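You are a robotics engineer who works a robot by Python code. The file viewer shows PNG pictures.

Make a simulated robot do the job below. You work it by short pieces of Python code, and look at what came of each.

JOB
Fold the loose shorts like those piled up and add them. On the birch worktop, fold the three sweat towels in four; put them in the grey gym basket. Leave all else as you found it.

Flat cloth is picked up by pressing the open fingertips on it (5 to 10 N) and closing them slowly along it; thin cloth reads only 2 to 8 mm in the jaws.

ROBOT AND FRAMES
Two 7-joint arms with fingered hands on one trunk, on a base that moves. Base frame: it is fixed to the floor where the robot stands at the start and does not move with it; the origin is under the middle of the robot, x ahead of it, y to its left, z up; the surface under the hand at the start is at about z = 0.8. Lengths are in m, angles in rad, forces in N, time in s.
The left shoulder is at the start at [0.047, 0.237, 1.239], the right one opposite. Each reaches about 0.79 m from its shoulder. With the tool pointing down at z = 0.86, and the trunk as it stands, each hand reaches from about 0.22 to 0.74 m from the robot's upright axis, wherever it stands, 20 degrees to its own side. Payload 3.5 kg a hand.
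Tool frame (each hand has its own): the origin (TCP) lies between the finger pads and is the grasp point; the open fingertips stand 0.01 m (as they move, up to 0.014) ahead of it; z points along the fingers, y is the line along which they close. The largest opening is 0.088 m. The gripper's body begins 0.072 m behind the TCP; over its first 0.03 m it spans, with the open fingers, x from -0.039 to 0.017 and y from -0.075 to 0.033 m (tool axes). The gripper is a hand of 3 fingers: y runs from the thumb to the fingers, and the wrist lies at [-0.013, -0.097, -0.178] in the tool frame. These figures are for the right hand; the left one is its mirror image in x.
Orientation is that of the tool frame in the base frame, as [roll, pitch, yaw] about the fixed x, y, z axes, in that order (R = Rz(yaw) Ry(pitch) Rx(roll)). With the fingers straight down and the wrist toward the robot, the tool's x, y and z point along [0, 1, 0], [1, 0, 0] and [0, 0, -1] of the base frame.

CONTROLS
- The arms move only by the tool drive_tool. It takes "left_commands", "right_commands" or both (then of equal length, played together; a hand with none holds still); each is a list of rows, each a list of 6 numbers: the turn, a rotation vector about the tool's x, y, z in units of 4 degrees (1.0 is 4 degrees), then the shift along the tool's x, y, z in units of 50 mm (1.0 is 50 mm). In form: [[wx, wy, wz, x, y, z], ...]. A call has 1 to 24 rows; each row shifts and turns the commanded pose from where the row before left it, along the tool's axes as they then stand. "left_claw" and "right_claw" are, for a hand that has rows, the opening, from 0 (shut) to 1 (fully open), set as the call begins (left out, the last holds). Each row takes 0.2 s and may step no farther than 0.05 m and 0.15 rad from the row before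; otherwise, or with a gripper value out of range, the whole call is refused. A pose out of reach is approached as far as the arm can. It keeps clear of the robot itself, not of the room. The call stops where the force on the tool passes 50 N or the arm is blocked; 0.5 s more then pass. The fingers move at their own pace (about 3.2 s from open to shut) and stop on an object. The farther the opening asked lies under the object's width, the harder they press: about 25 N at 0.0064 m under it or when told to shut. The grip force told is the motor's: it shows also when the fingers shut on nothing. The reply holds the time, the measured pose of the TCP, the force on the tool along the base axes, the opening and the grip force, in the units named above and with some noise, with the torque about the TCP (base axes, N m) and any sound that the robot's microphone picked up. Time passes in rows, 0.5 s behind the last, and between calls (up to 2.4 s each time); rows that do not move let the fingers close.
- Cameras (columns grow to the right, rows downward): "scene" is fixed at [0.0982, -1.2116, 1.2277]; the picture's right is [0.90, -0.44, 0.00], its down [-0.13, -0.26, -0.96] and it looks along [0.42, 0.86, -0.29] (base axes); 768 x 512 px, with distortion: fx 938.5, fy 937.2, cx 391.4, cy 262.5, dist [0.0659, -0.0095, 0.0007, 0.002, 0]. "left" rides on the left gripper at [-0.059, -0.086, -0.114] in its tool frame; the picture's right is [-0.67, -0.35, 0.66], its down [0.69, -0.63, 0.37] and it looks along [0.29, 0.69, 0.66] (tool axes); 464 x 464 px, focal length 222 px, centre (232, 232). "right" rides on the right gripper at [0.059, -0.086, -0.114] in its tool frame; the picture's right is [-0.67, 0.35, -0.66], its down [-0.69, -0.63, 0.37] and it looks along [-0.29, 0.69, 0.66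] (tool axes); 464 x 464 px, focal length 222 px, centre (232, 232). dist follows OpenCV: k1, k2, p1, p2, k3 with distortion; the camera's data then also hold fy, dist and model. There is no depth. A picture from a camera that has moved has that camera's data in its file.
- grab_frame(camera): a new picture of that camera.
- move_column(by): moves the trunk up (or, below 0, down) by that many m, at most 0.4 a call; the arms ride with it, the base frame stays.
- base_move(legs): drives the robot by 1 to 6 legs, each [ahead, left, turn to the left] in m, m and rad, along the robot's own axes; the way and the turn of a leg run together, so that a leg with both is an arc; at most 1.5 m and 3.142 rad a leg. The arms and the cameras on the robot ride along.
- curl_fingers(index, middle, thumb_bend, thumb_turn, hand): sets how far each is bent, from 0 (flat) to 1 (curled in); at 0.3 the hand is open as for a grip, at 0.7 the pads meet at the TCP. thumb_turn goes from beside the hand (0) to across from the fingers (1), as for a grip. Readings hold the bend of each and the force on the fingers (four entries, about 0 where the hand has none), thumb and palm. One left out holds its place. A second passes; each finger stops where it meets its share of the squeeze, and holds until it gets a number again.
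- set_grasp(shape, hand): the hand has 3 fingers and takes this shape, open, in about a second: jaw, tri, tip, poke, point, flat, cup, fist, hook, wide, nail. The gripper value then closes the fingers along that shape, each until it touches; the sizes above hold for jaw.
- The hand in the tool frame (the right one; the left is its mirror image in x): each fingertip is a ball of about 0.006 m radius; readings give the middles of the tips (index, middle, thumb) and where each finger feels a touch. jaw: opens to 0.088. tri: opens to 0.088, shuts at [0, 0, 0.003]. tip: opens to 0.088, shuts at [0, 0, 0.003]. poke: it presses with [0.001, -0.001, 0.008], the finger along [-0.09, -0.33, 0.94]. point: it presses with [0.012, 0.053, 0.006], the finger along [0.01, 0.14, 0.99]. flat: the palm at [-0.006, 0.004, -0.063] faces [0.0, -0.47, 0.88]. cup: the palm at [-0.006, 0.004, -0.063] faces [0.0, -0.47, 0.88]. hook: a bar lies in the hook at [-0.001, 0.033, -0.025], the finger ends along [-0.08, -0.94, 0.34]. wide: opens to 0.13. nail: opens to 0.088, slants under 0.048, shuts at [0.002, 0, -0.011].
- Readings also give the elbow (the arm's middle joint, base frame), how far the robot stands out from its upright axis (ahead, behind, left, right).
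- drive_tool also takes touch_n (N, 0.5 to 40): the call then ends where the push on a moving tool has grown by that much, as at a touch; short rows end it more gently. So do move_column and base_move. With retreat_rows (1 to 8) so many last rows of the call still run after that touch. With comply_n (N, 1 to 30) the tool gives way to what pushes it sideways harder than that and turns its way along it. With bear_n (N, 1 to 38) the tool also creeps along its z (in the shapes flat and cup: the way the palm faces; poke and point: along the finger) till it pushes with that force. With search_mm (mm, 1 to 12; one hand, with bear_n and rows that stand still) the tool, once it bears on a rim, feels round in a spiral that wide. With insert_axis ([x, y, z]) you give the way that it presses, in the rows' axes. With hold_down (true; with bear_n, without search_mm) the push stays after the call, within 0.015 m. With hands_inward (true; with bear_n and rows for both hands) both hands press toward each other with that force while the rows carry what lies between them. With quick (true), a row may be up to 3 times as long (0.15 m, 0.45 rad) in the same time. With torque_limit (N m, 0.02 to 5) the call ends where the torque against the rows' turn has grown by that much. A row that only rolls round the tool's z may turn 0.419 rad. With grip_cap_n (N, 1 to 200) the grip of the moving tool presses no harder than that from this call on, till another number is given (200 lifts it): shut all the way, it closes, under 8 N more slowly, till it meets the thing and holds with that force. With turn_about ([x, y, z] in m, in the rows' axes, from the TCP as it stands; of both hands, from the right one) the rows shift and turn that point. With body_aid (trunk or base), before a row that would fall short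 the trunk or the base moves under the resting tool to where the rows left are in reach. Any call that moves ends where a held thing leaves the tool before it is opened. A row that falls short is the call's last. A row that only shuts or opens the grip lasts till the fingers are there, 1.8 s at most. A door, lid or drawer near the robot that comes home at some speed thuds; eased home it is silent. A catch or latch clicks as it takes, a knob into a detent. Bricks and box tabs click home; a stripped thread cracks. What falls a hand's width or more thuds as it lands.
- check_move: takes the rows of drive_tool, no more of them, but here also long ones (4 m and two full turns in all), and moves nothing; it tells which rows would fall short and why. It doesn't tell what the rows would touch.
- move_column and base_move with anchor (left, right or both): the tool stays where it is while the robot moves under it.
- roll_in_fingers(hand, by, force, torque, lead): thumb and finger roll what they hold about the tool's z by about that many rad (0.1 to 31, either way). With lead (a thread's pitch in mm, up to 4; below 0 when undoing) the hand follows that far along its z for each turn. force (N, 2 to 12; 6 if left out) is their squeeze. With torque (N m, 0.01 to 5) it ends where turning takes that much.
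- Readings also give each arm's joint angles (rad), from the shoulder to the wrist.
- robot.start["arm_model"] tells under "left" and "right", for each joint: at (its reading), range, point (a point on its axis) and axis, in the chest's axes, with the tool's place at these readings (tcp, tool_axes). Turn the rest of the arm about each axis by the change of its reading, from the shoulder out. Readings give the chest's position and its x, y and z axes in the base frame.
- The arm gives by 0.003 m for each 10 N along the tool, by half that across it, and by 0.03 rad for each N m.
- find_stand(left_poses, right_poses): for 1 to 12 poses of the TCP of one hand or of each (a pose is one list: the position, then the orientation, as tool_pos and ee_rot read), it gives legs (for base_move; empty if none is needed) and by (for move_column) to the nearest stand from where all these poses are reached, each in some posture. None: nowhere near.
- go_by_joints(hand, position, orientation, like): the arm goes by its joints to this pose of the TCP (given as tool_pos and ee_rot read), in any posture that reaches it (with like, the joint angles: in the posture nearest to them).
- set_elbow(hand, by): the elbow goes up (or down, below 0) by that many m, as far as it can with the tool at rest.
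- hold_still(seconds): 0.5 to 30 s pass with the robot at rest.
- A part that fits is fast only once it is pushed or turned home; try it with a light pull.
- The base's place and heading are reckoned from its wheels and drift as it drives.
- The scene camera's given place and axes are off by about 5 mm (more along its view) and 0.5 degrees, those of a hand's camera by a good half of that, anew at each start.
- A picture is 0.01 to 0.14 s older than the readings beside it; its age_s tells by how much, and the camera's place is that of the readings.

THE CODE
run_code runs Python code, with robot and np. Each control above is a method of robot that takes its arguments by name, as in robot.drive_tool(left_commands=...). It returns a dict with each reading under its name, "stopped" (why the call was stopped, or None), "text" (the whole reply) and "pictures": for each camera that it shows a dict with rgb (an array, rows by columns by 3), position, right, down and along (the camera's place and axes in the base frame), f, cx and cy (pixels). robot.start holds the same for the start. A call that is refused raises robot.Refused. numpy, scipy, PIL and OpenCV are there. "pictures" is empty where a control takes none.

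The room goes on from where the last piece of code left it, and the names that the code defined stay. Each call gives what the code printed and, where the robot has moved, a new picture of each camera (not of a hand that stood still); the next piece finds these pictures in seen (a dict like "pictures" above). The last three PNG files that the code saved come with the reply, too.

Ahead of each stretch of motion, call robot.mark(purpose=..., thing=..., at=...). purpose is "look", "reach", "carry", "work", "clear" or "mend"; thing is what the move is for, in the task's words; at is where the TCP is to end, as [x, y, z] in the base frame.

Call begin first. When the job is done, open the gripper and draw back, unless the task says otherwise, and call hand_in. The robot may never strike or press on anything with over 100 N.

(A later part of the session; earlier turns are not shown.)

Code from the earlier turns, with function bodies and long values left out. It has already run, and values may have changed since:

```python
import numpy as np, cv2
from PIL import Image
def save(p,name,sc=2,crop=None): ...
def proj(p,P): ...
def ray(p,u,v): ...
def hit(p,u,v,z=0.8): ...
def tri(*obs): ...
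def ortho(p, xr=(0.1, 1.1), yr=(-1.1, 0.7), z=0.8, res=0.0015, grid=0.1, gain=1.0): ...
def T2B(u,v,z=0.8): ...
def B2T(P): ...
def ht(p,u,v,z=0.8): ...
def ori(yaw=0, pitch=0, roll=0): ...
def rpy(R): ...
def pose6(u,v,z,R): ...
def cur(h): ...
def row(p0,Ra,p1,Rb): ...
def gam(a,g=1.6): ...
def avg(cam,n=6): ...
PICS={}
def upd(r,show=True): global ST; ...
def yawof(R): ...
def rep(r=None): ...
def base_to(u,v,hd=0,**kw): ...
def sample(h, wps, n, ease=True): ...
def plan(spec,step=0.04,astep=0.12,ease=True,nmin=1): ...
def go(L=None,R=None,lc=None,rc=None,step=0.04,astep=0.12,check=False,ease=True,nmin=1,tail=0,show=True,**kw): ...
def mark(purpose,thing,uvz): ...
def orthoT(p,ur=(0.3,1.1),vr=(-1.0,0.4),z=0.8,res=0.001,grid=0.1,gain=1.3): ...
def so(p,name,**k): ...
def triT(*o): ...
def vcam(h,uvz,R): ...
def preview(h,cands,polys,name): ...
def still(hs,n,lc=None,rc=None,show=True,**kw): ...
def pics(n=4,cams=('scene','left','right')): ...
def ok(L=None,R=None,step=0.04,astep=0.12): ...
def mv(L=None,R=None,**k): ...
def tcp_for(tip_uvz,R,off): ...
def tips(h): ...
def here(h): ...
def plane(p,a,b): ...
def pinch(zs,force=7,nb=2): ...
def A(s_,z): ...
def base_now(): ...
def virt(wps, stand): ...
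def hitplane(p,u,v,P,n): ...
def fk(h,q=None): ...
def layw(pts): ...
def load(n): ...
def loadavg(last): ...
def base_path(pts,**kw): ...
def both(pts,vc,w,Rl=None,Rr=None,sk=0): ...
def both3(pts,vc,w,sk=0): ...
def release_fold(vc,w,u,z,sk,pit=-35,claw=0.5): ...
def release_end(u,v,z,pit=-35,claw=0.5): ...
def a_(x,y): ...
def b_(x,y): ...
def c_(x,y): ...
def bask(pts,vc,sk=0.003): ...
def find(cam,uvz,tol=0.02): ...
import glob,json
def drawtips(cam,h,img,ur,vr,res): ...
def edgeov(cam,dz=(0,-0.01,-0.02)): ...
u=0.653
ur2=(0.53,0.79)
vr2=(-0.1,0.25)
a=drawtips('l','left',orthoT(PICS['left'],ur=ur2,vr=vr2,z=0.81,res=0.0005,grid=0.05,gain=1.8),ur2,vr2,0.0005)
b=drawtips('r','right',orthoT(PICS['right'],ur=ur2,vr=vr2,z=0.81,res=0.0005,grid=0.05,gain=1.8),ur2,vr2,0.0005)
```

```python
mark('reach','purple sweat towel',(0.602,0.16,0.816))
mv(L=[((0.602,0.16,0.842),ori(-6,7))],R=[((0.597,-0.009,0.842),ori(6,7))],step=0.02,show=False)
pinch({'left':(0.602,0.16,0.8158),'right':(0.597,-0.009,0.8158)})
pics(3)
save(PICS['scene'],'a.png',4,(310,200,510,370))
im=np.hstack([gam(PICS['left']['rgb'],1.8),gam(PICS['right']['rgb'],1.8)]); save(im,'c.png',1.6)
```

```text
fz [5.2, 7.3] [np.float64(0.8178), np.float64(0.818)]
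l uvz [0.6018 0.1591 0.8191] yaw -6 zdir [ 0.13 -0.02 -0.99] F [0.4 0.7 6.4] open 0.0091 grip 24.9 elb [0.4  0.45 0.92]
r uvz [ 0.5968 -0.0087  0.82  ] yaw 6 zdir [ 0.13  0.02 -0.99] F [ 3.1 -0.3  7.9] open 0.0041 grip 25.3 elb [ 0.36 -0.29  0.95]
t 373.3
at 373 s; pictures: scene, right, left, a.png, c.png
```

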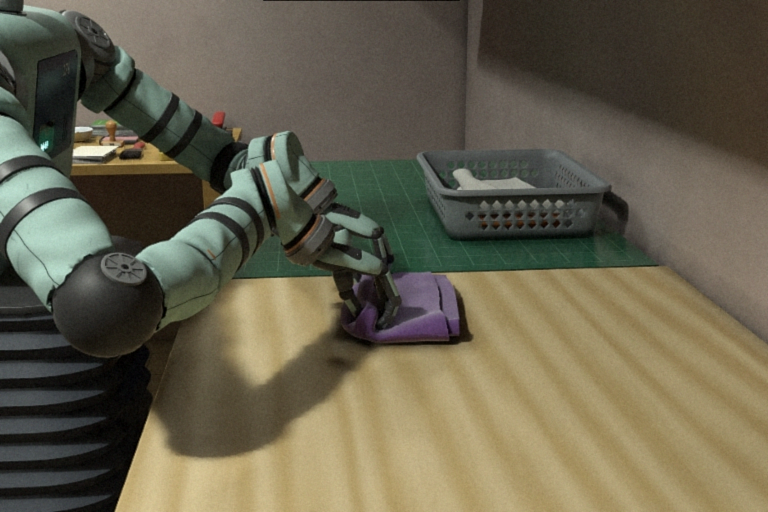

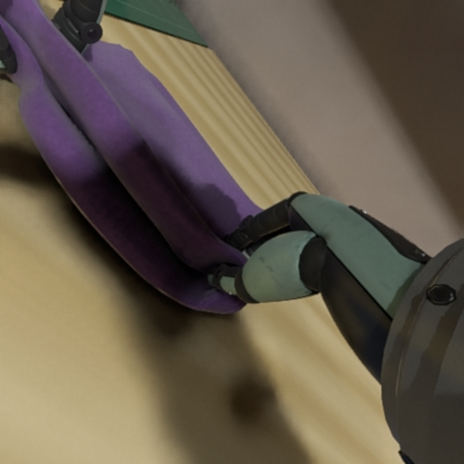

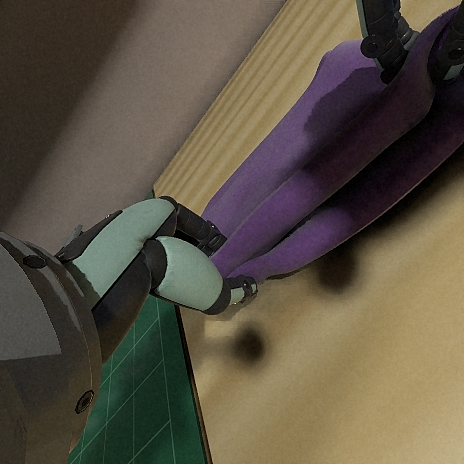

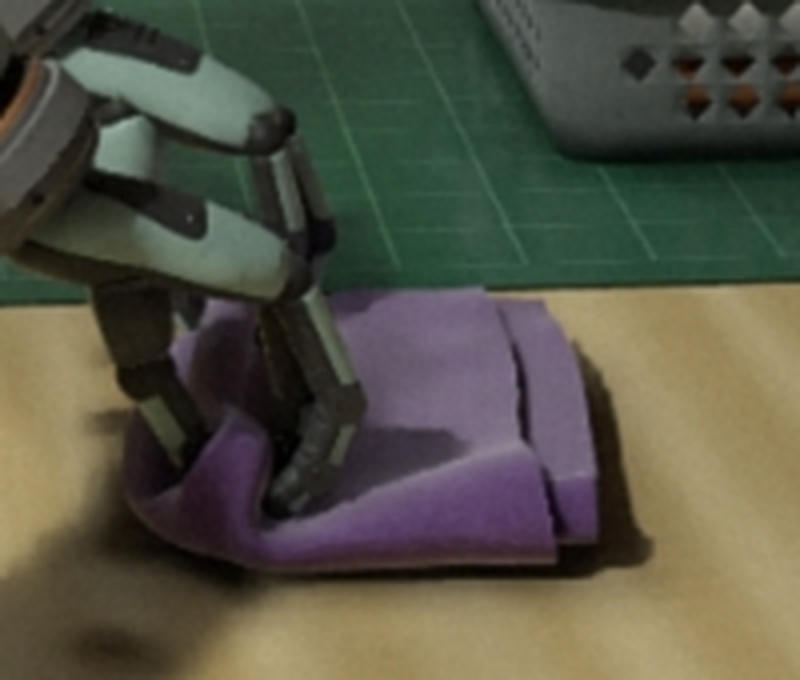

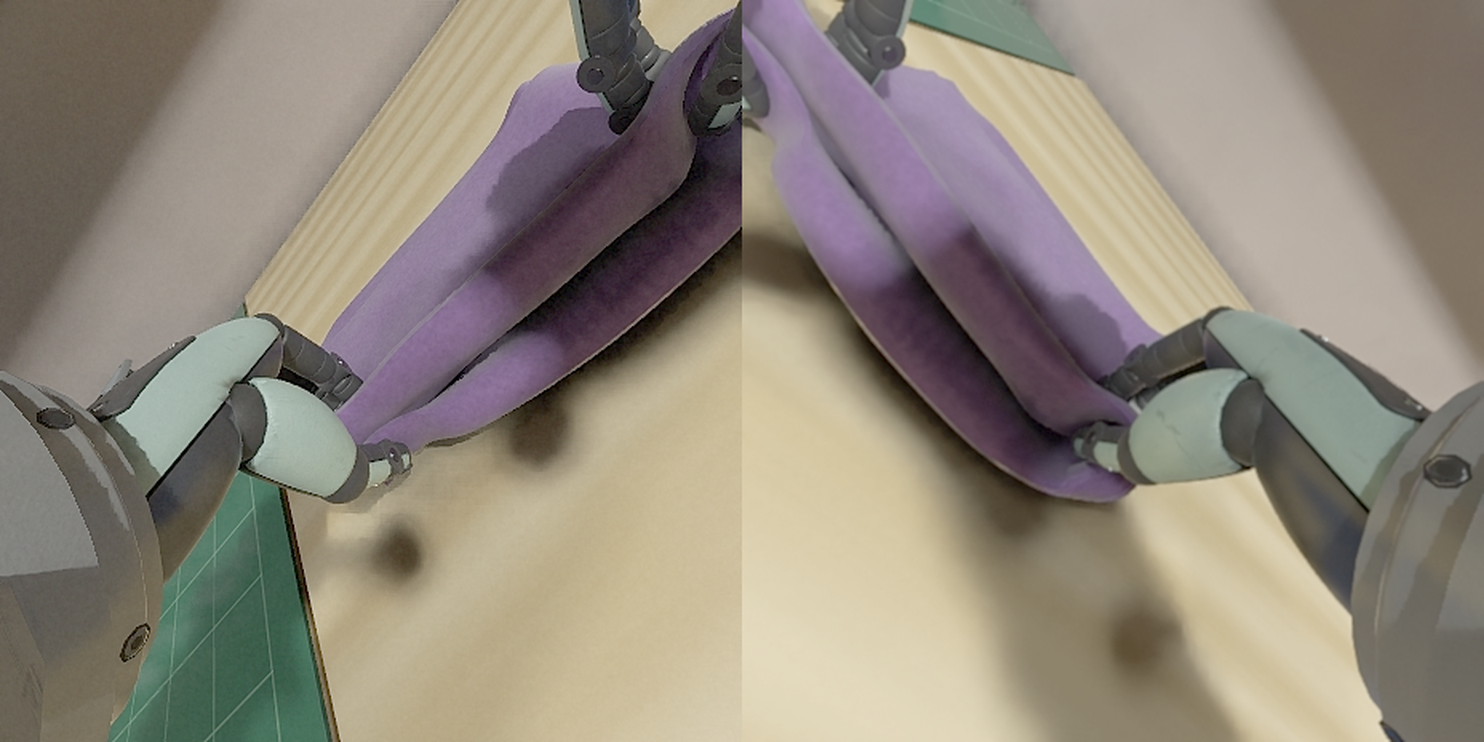

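```python
sepB=0.17
vc=0.075
mark('carry','purple sweat towel',(0.66,vc+sepB/2,1.04))
mv(**bask([(0.608,0.86,8),(0.63,0.94,11),(0.657,1.04,15)],vc),step=0.022)
pics(3)
save(PICS['scene'],'a.png',3,(300,60,560,330))
im=np.hstack([gam(PICS['left']['rgb'],1.8),gam(PICS['right']['rgb'],1.8)]); save(im,'c.png',1.6)
```

```text
l uvz [0.6621 0.1602 1.0374] yaw -6 zdir [ 0.25 -0.02 -0.97] F [-1.2 -1.5  1.4] open 0.0082 grip 24.5 elb [0.46 0.42 1.02]
r uvz [ 0.6546 -0.0104  1.0369] yaw 6 zdir [ 0.25  0.02 -0.97] F [0.7 1.  0.9] open 0.0036 grip 24.3 elb [ 0.43 -0.28  1.06]
at 377 s; pictures: scene, right, left, a.png, c.png
```

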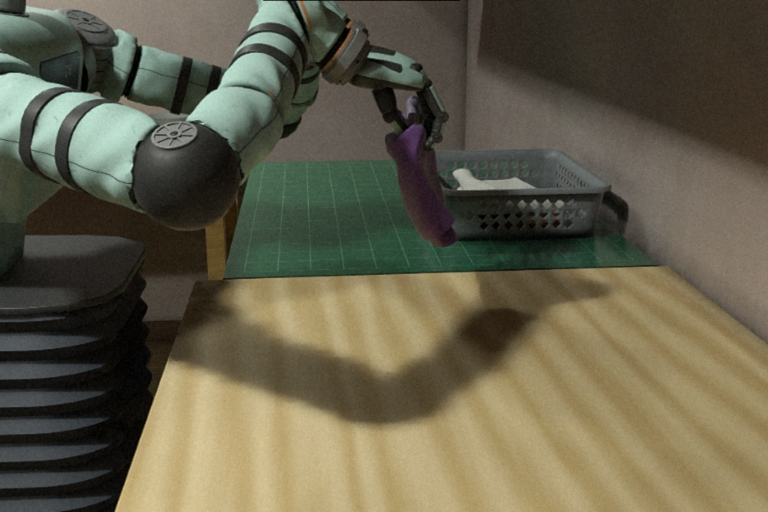

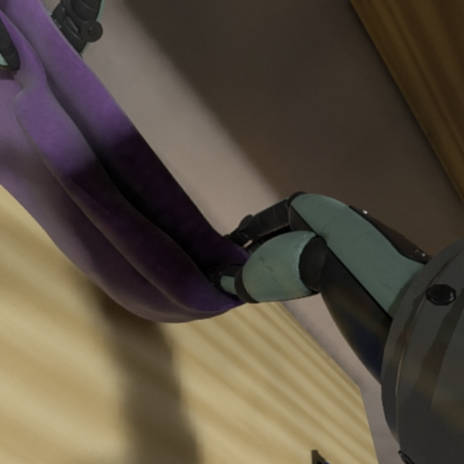

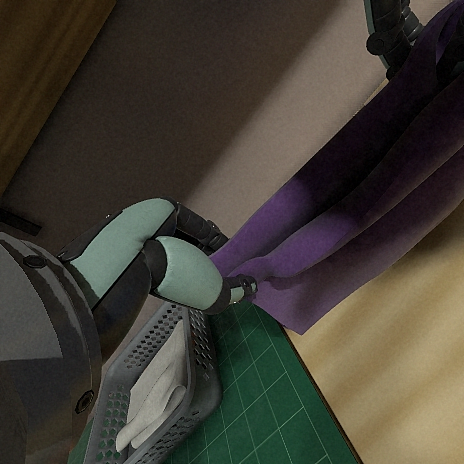

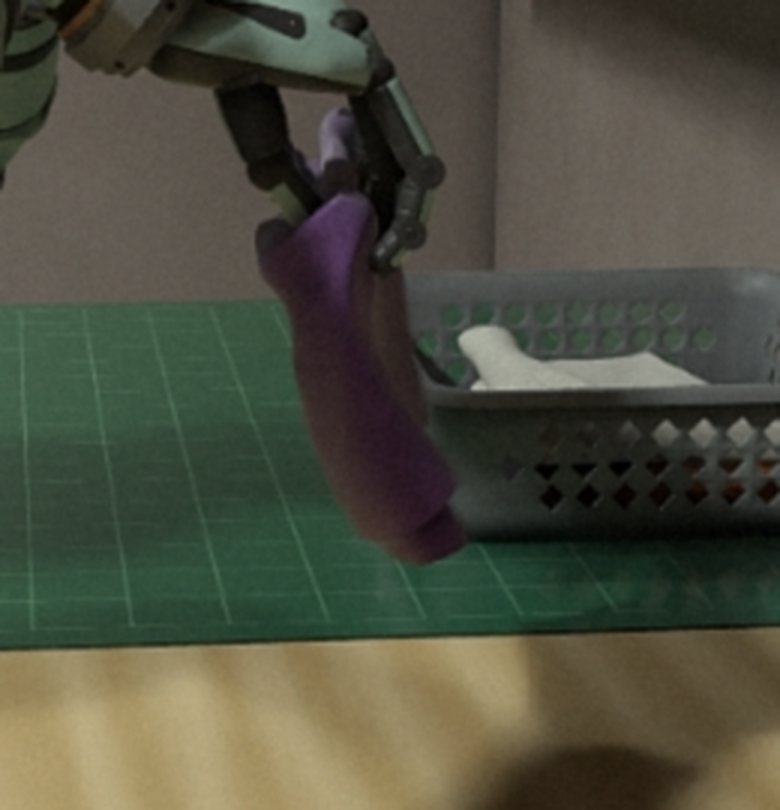

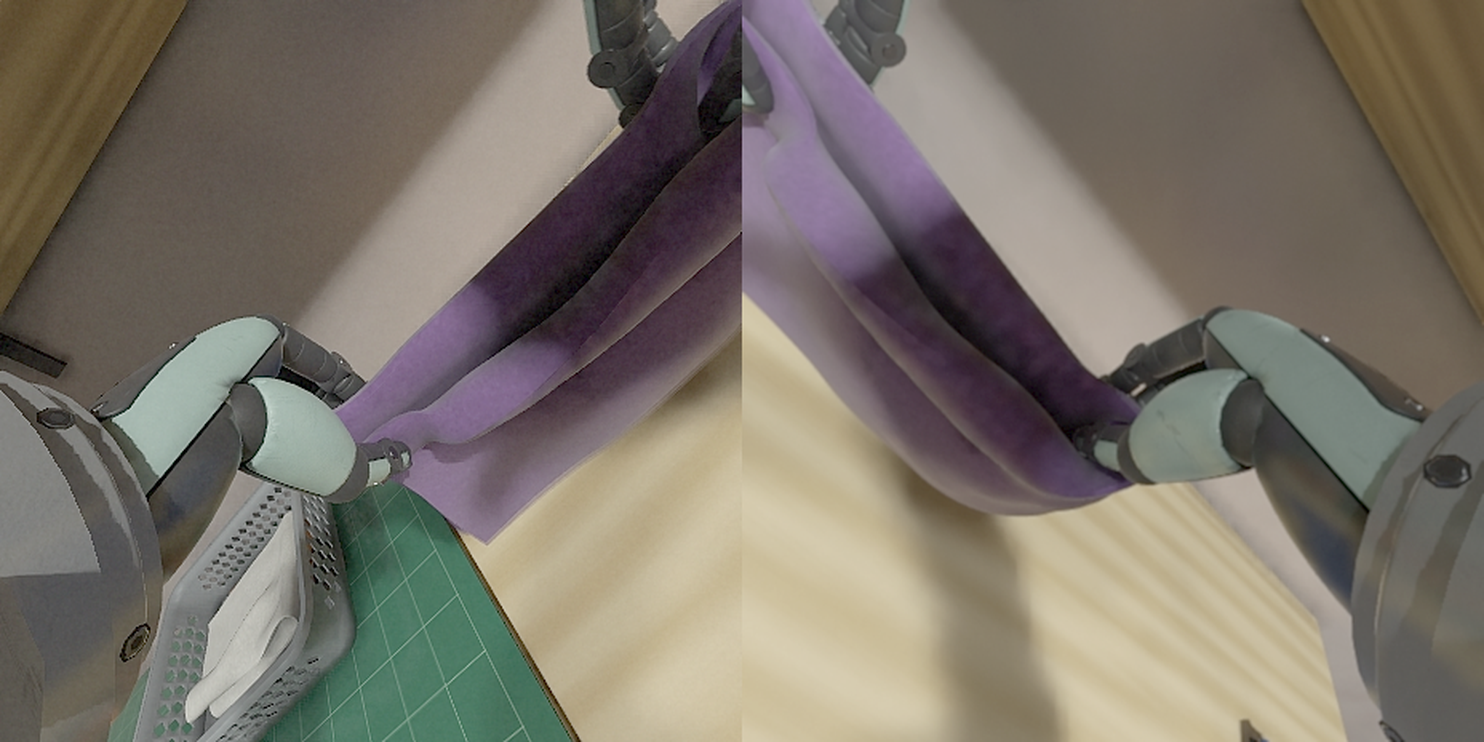

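```python
mark('carry','purple sweat towel',(0.685,0.61,1.04))
base_path([(0.12,0.578,0)])
pics(3)
sc=PICS['scene']
save(sc,'a.png',3,(300,20,660,280))
im=np.hstack([gam(PICS['left']['rgb'],1.8),gam(PICS['right']['rgb'],1.8)]); save(im,'c.png',1.6)
so(PICS['left'],'b.png',ur=(0.68,1.08),vr=(0.35,0.85),z=0.89,res=0.0006,grid=0.05,gain=1.8)
```

```text
l uvz [0.6874 0.5953 1.037 ] yaw -7 zdir [ 0.25 -0.03 -0.97] F [0.4 2.  0.7] open 0.0082 grip 24.9 elb [0.49 0.86 1.02]
r uvz [0.6783 0.4254 1.0368] yaw 5 zdir [ 0.25  0.02 -0.97] F [1.4 0.5 1.6] open 0.0036 grip 25.4 elb [0.45 0.16 1.06]
base [ 0.126  0.573 -0.283]
at 380 s; pictures: scene, right, left, a.png, c.png, b.png
```

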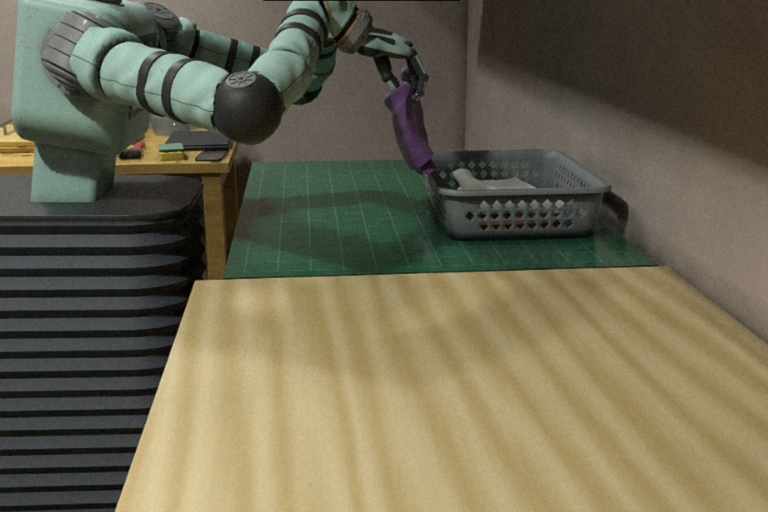

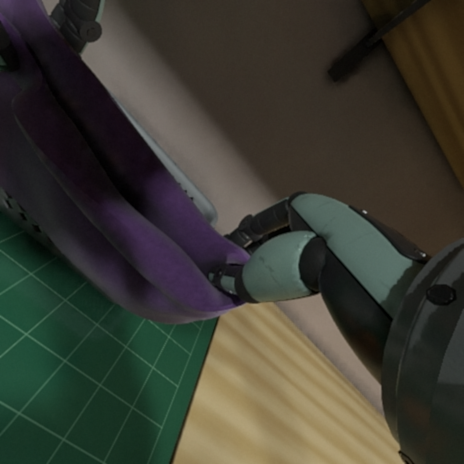

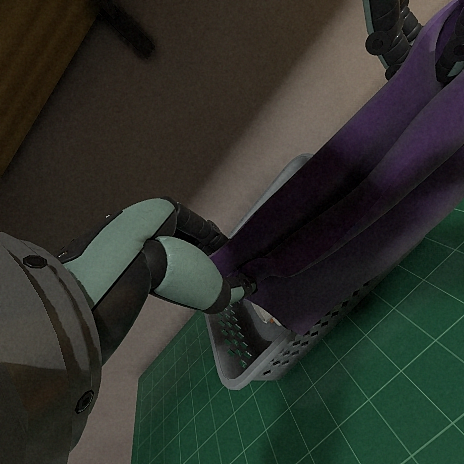

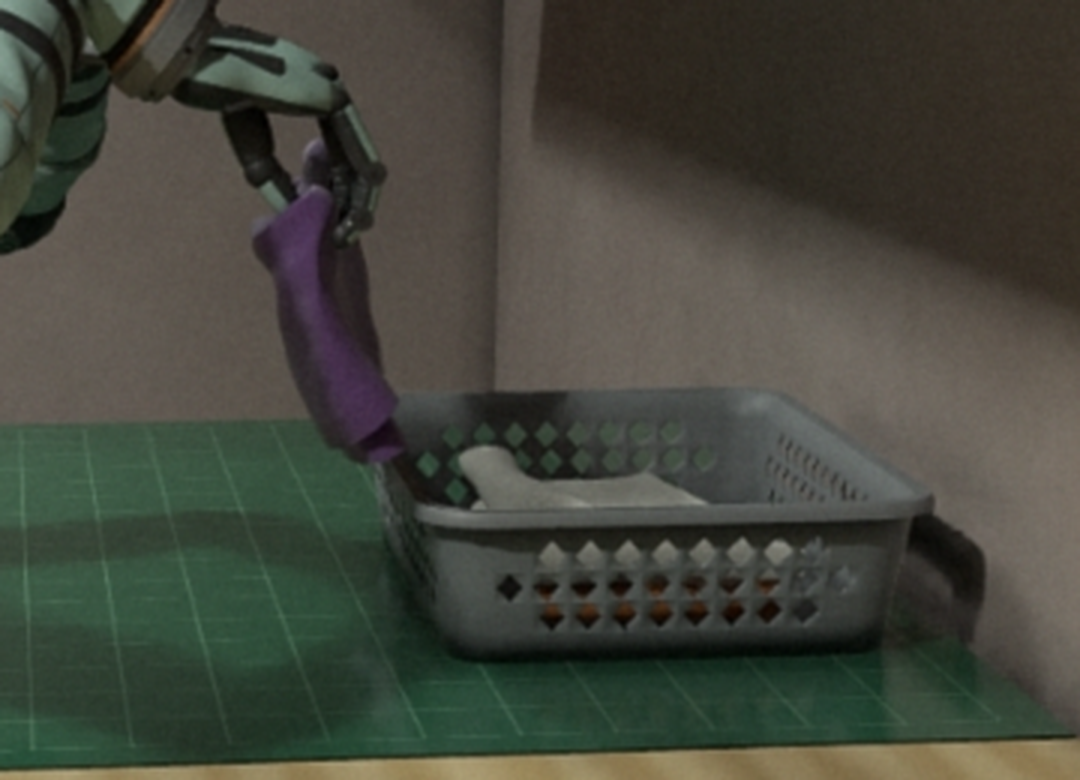

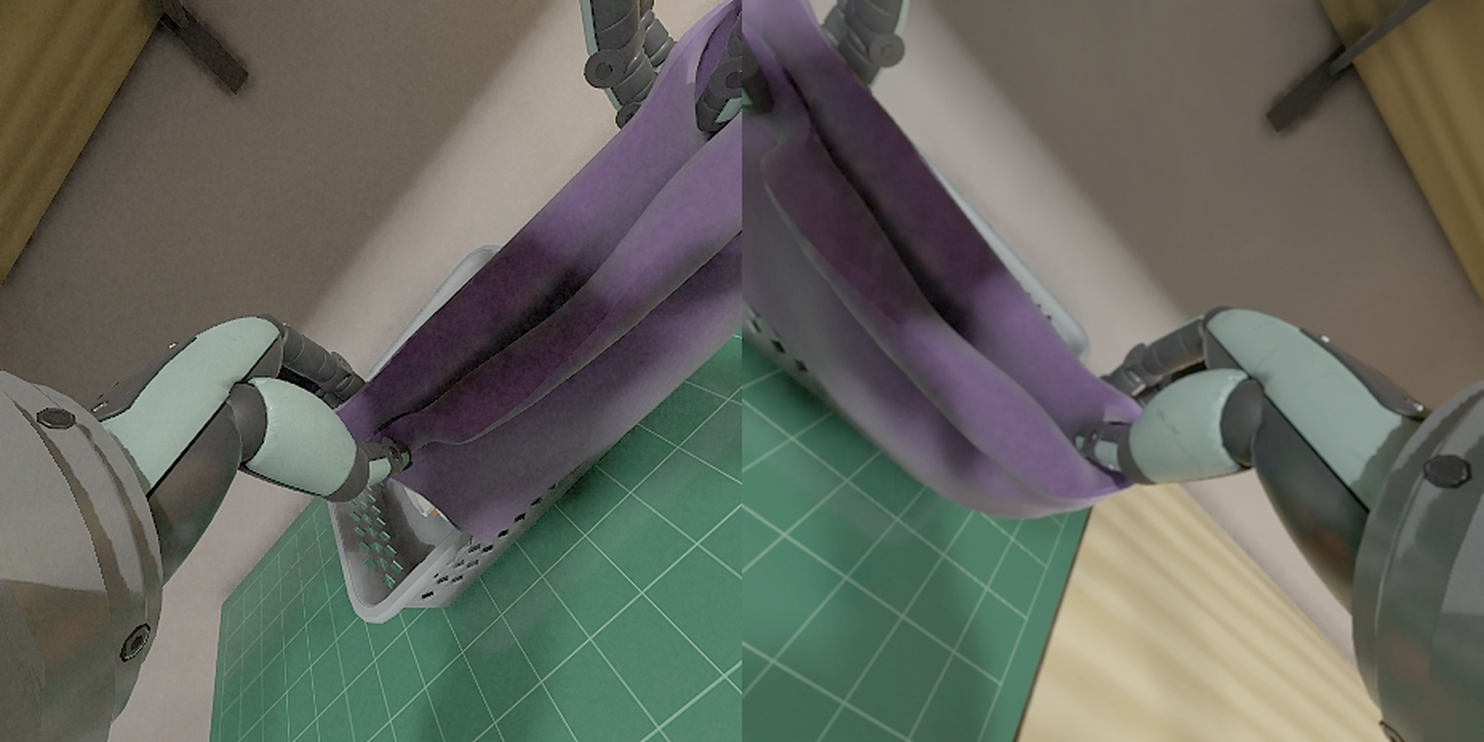

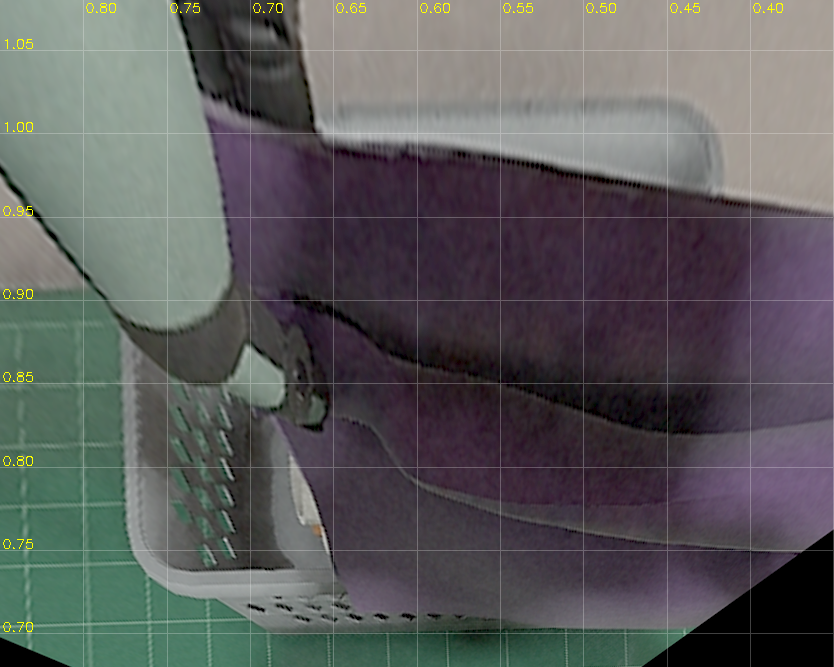

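```python
fs=sorted(glob.glob('pics/*_left.json'),key=lambda f:int(f[5:].split('_')[0]))
last=None
for f in fs:
    n=int(f[5:].split('_')[0])
    if 975<n<1000:
        j=json.load(open(f)); print(f,B2T(j['position']).round(3))
pv=load('983_left') if glob.glob('pics/983_left.json') else None
```

```text
pics/976_left.json [0.542 0.123 1.122]
pics/981_left.json [0.568 0.536 1.121]
pics/982_left.json [0.568 0.536 1.121]
pics/983_left.json [0.568 0.536 1.121]
pics/987_left.json [0.568 0.535 1.121]
pics/994_left.json [0.801 0.607 1.039]
pics/995_left.json [0.801 0.607 1.039]
pics/996_left.json [0.801 0.607 1.039]
at 380 s; pictures: none, as the robot has not moved
```

```python
a=orthoT(pv,ur=(0.68,1.08),vr=(0.38,0.82),z=0.89,res=0.0007,grid=0.05,gain=1.8);b=orthoT(PICS['left'],ur=(0.68,1.08),vr=(0.38,0.82),z=0.89,res=0.0007,grid=0.05,gain=1.8)
Image.fromarray(np.hstack([a,b])).save('b.png')
print(hitplane(sc,427,174,(0,0.40,0),np.array([0,1,0])))
print(triT((PICS['left'],304,336),(sc,414,160)))
```

```text
[0.721 0.4   0.924]
(array([0.7212, 0.6317, 0.8992]), [0.0092, 0.0092])
at 380 s; pictures: b.png
```

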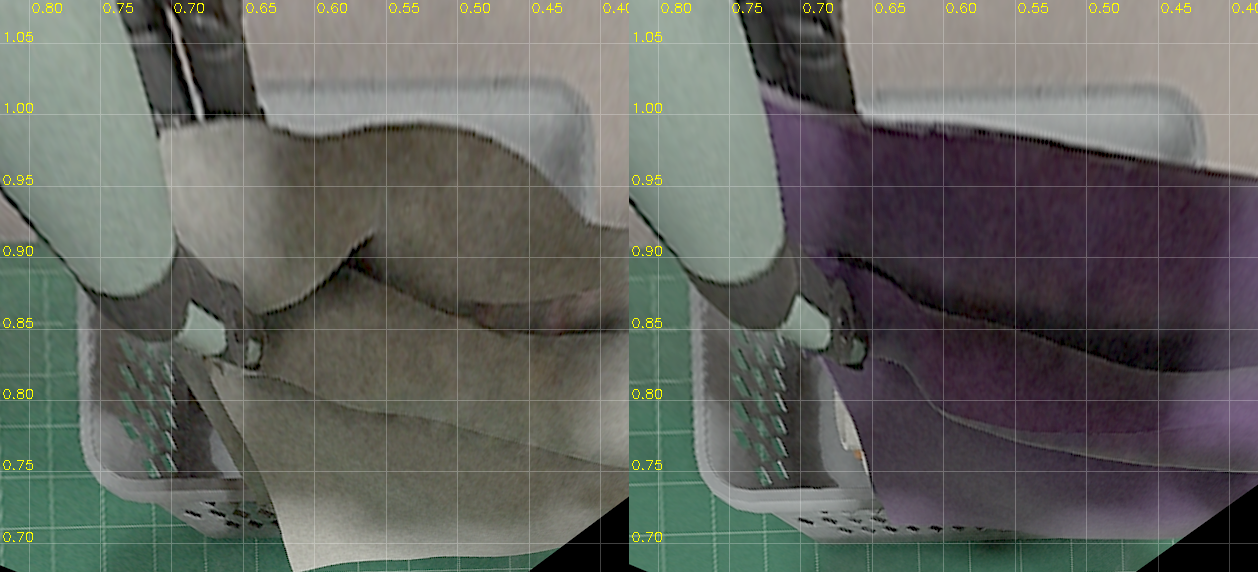

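```python
mark('carry','purple sweat towel',(0.92,0.668,0.975))
upd(robot.move_column(by=-0.06,anchor='both'))
vc=0.583
mv(**bask([(0.72,1.042,17),(0.80,1.045,19),(0.895,1.025,23),(0.92,0.975,23)],vc),step=0.025)
pics(3)
save(PICS['scene'],'a.png',3,(300,20,660,280))
im=np.hstack([gam(PICS['left']['rgb'],2),gam(PICS['right']['rgb'],2)]); save(im,'c.png',1.6)
```

```text
l uvz [0.6874 0.5966 1.0379] yaw -7 zdir [ 0.25 -0.03 -0.97] F [-0.5 -0.4  0.8] open 0.0082 grip 24.9 elb [0.54 0.85 1.01]
r uvz [0.6776 0.4265 1.0375] yaw 5 zdir [ 0.25  0.02 -0.97] F [0.6 1.4 0.2] open 0.0036 grip 25.1 elb [0.48 0.16 1.05]
l uvz [0.9234 0.6677 0.974 ] yaw -6 zdir [ 0.39 -0.04 -0.92] F [-0.5  0.4  1.3] open 0.0082 grip 25.2 elb [0.53 0.84 1.  ]
r uvz [0.9174 0.4978 0.9745] yaw 6 zdir [ 0.39  0.04 -0.92] F [1.4 0.5 0.9] open 0.0036 grip 25.0 elb [0.54 0.3  1.02]
at 386 s; pictures: scene, right, left, a.png, c.png
```

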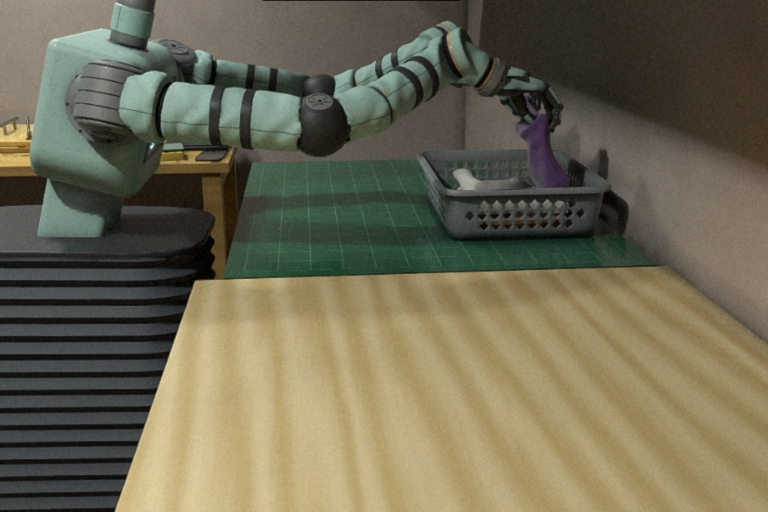

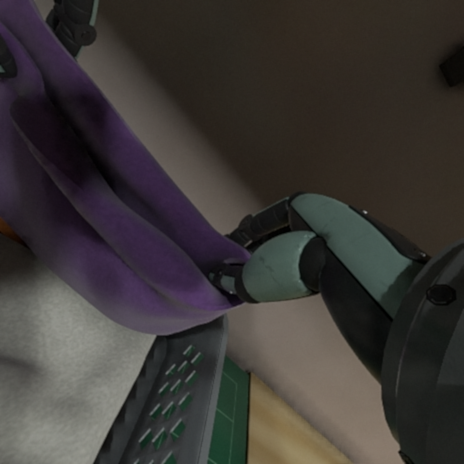

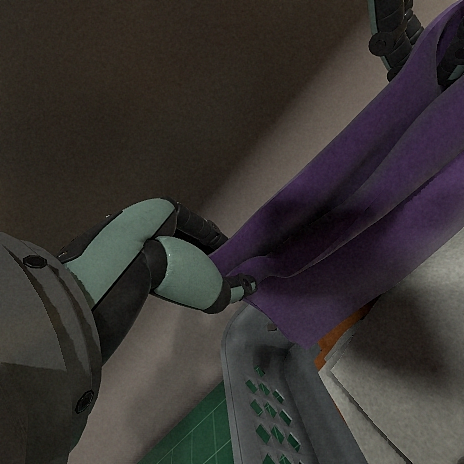

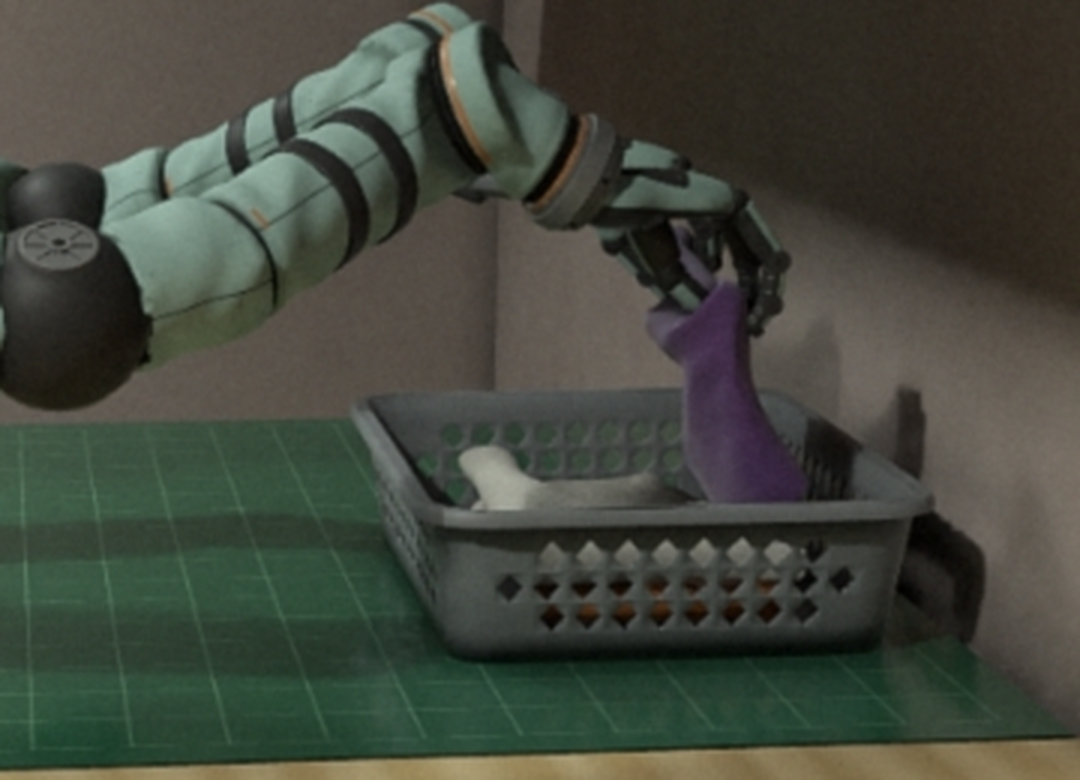

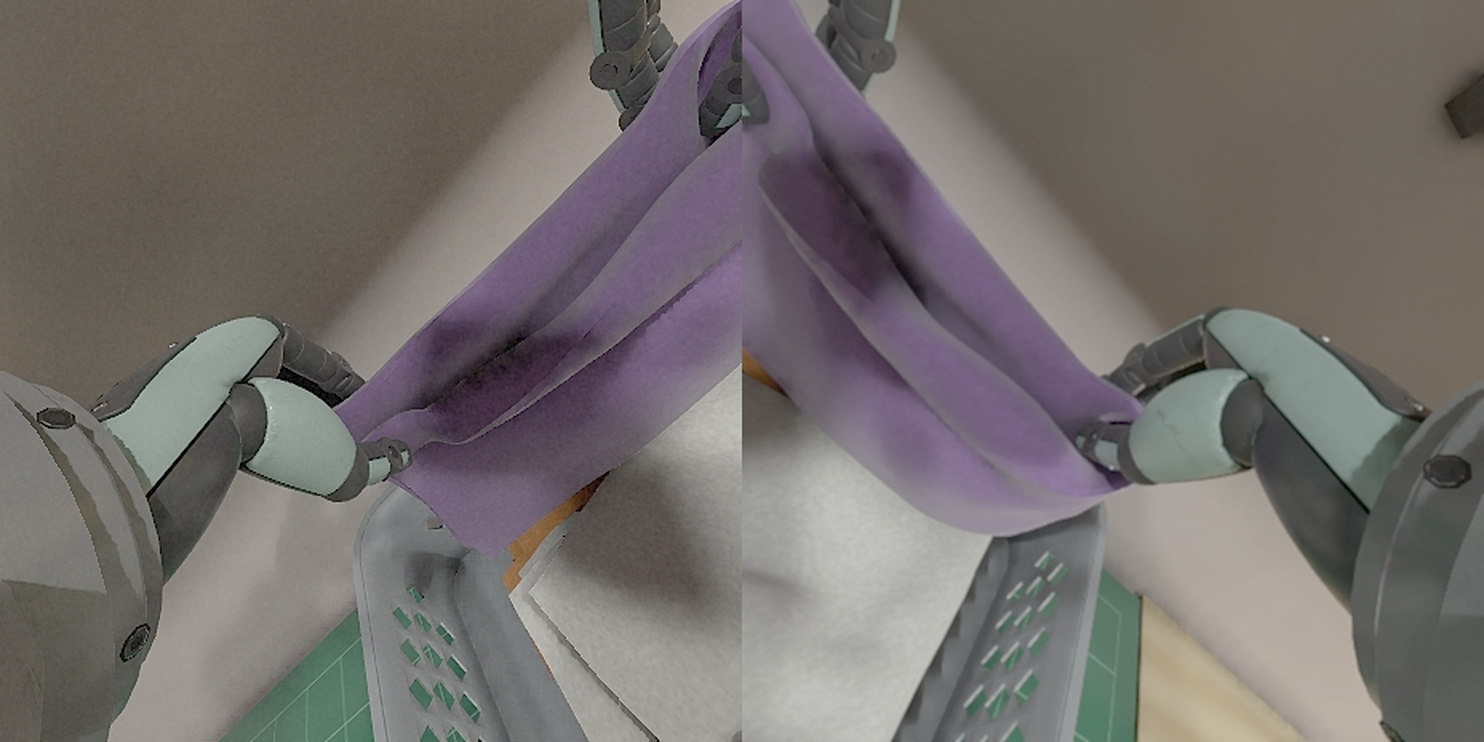

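```python
mark('carry','purple sweat towel',(0.848,0.668,0.885))
mv(**bask([(0.90,0.962,23),(0.876,0.94,20),(0.857,0.912,16),(0.846,0.886,12)],vc),step=0.012)
pics(3)
save(PICS['scene'],'a.png',4,(380,70,640,250))
im=np.hstack([gam(PICS['left']['rgb'],2),gam(PICS['right']['rgb'],2)]); save(im,'c.png',1.6)
```

```text
l uvz [0.8482 0.6685 0.8861] yaw -6 zdir [ 0.21 -0.02 -0.98] F [-1.2  0.5  1. ] open 0.0077 grip 25.2 elb [0.51 0.87 0.93]
r uvz [0.8425 0.4992 0.8868] yaw 6 zdir [ 0.21  0.02 -0.98] F [ 1.4 -0.1  2.8] open 0.0036 grip 25.2 elb [0.52 0.27 0.97]
at 388 s; pictures: scene, right, left, a.png, c.png
```

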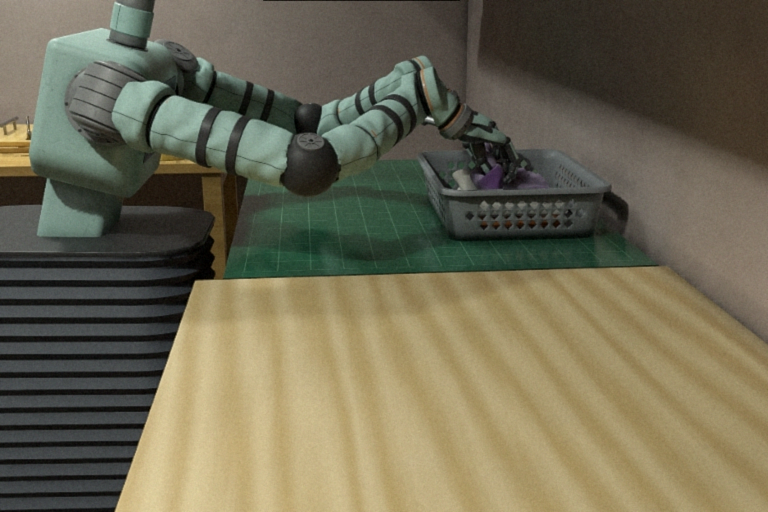

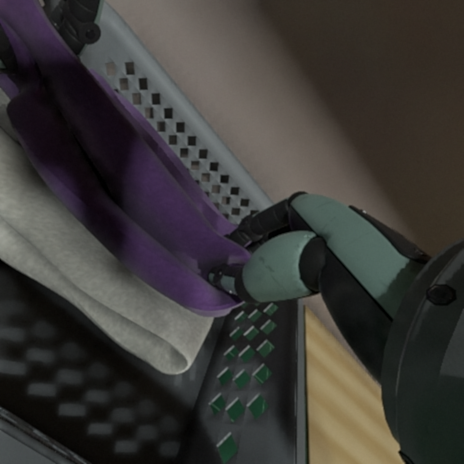

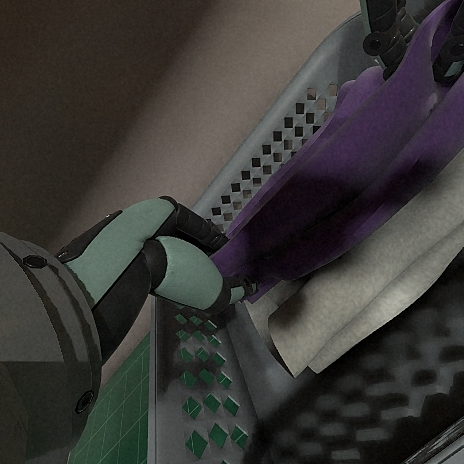

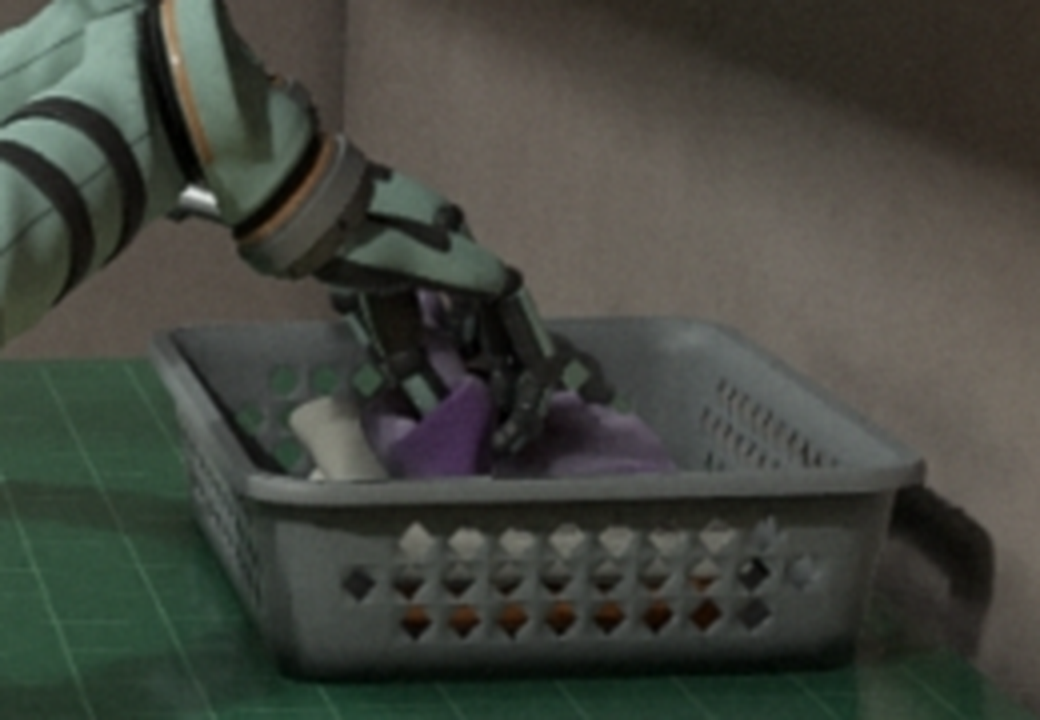

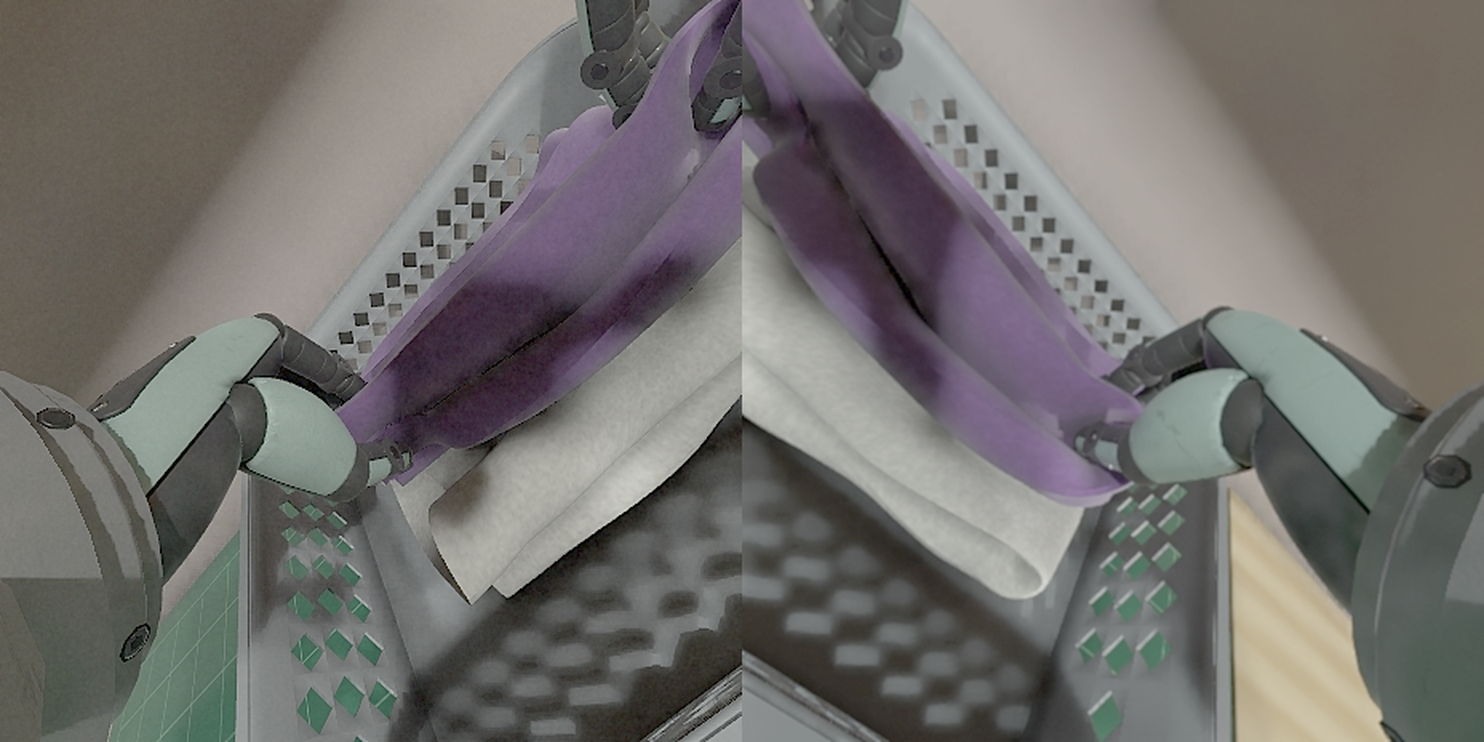

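```python
mv(**bask([(0.842,0.868,10)],vc),step=0.01,show=False)
mark('clear','purple sweat towel',(0.79,0.67,0.99))
mv(**bask([(0.842,0.867,10),(0.84,0.869,10),(0.833,0.876,10),(0.82,0.895,10),(0.812,0.935,11),(0.785,0.99,14)],vc),step=0.01,lc=0.5,rc=0.5)
pics(5)
save(PICS['scene'],'a.png',4,(380,70,640,250))
a=orthoT(PICS['left'],ur=(0.72,1.05),vr=(0.39,0.79),z=0.865,res=0.0006,grid=0.05,gain=1.9);b=orthoT(PICS['right'],ur=(0.72,1.05),vr=(0.39,0.79),z=0.865,res=0.0006,grid=0.05,gain=1.9)
Image.fromarray(np.hstack([a,b])).save('b.png')
im=np.hstack([gam(PICS['left']['rgb'],2),gam(PICS['right']['rgb'],2)]); save(im,'c.png',1.6)
```

```text
l uvz [0.7891 0.6692 0.9888] yaw -6 zdir [ 0.23 -0.02 -0.97] F [-0.6  0.9  1.6] open 0.0446 grip 0.1 elb [0.52 0.87 0.96]
r uvz [0.783  0.4985 0.9891] yaw 6 zdir [ 0.23  0.02 -0.97] F [ 1.4 -2.   1.3] open 0.0437 grip 0.1 elb [0.52 0.25 1.  ]
at 393 s; pictures: scene, right, left, a.png, b.png, c.png
```

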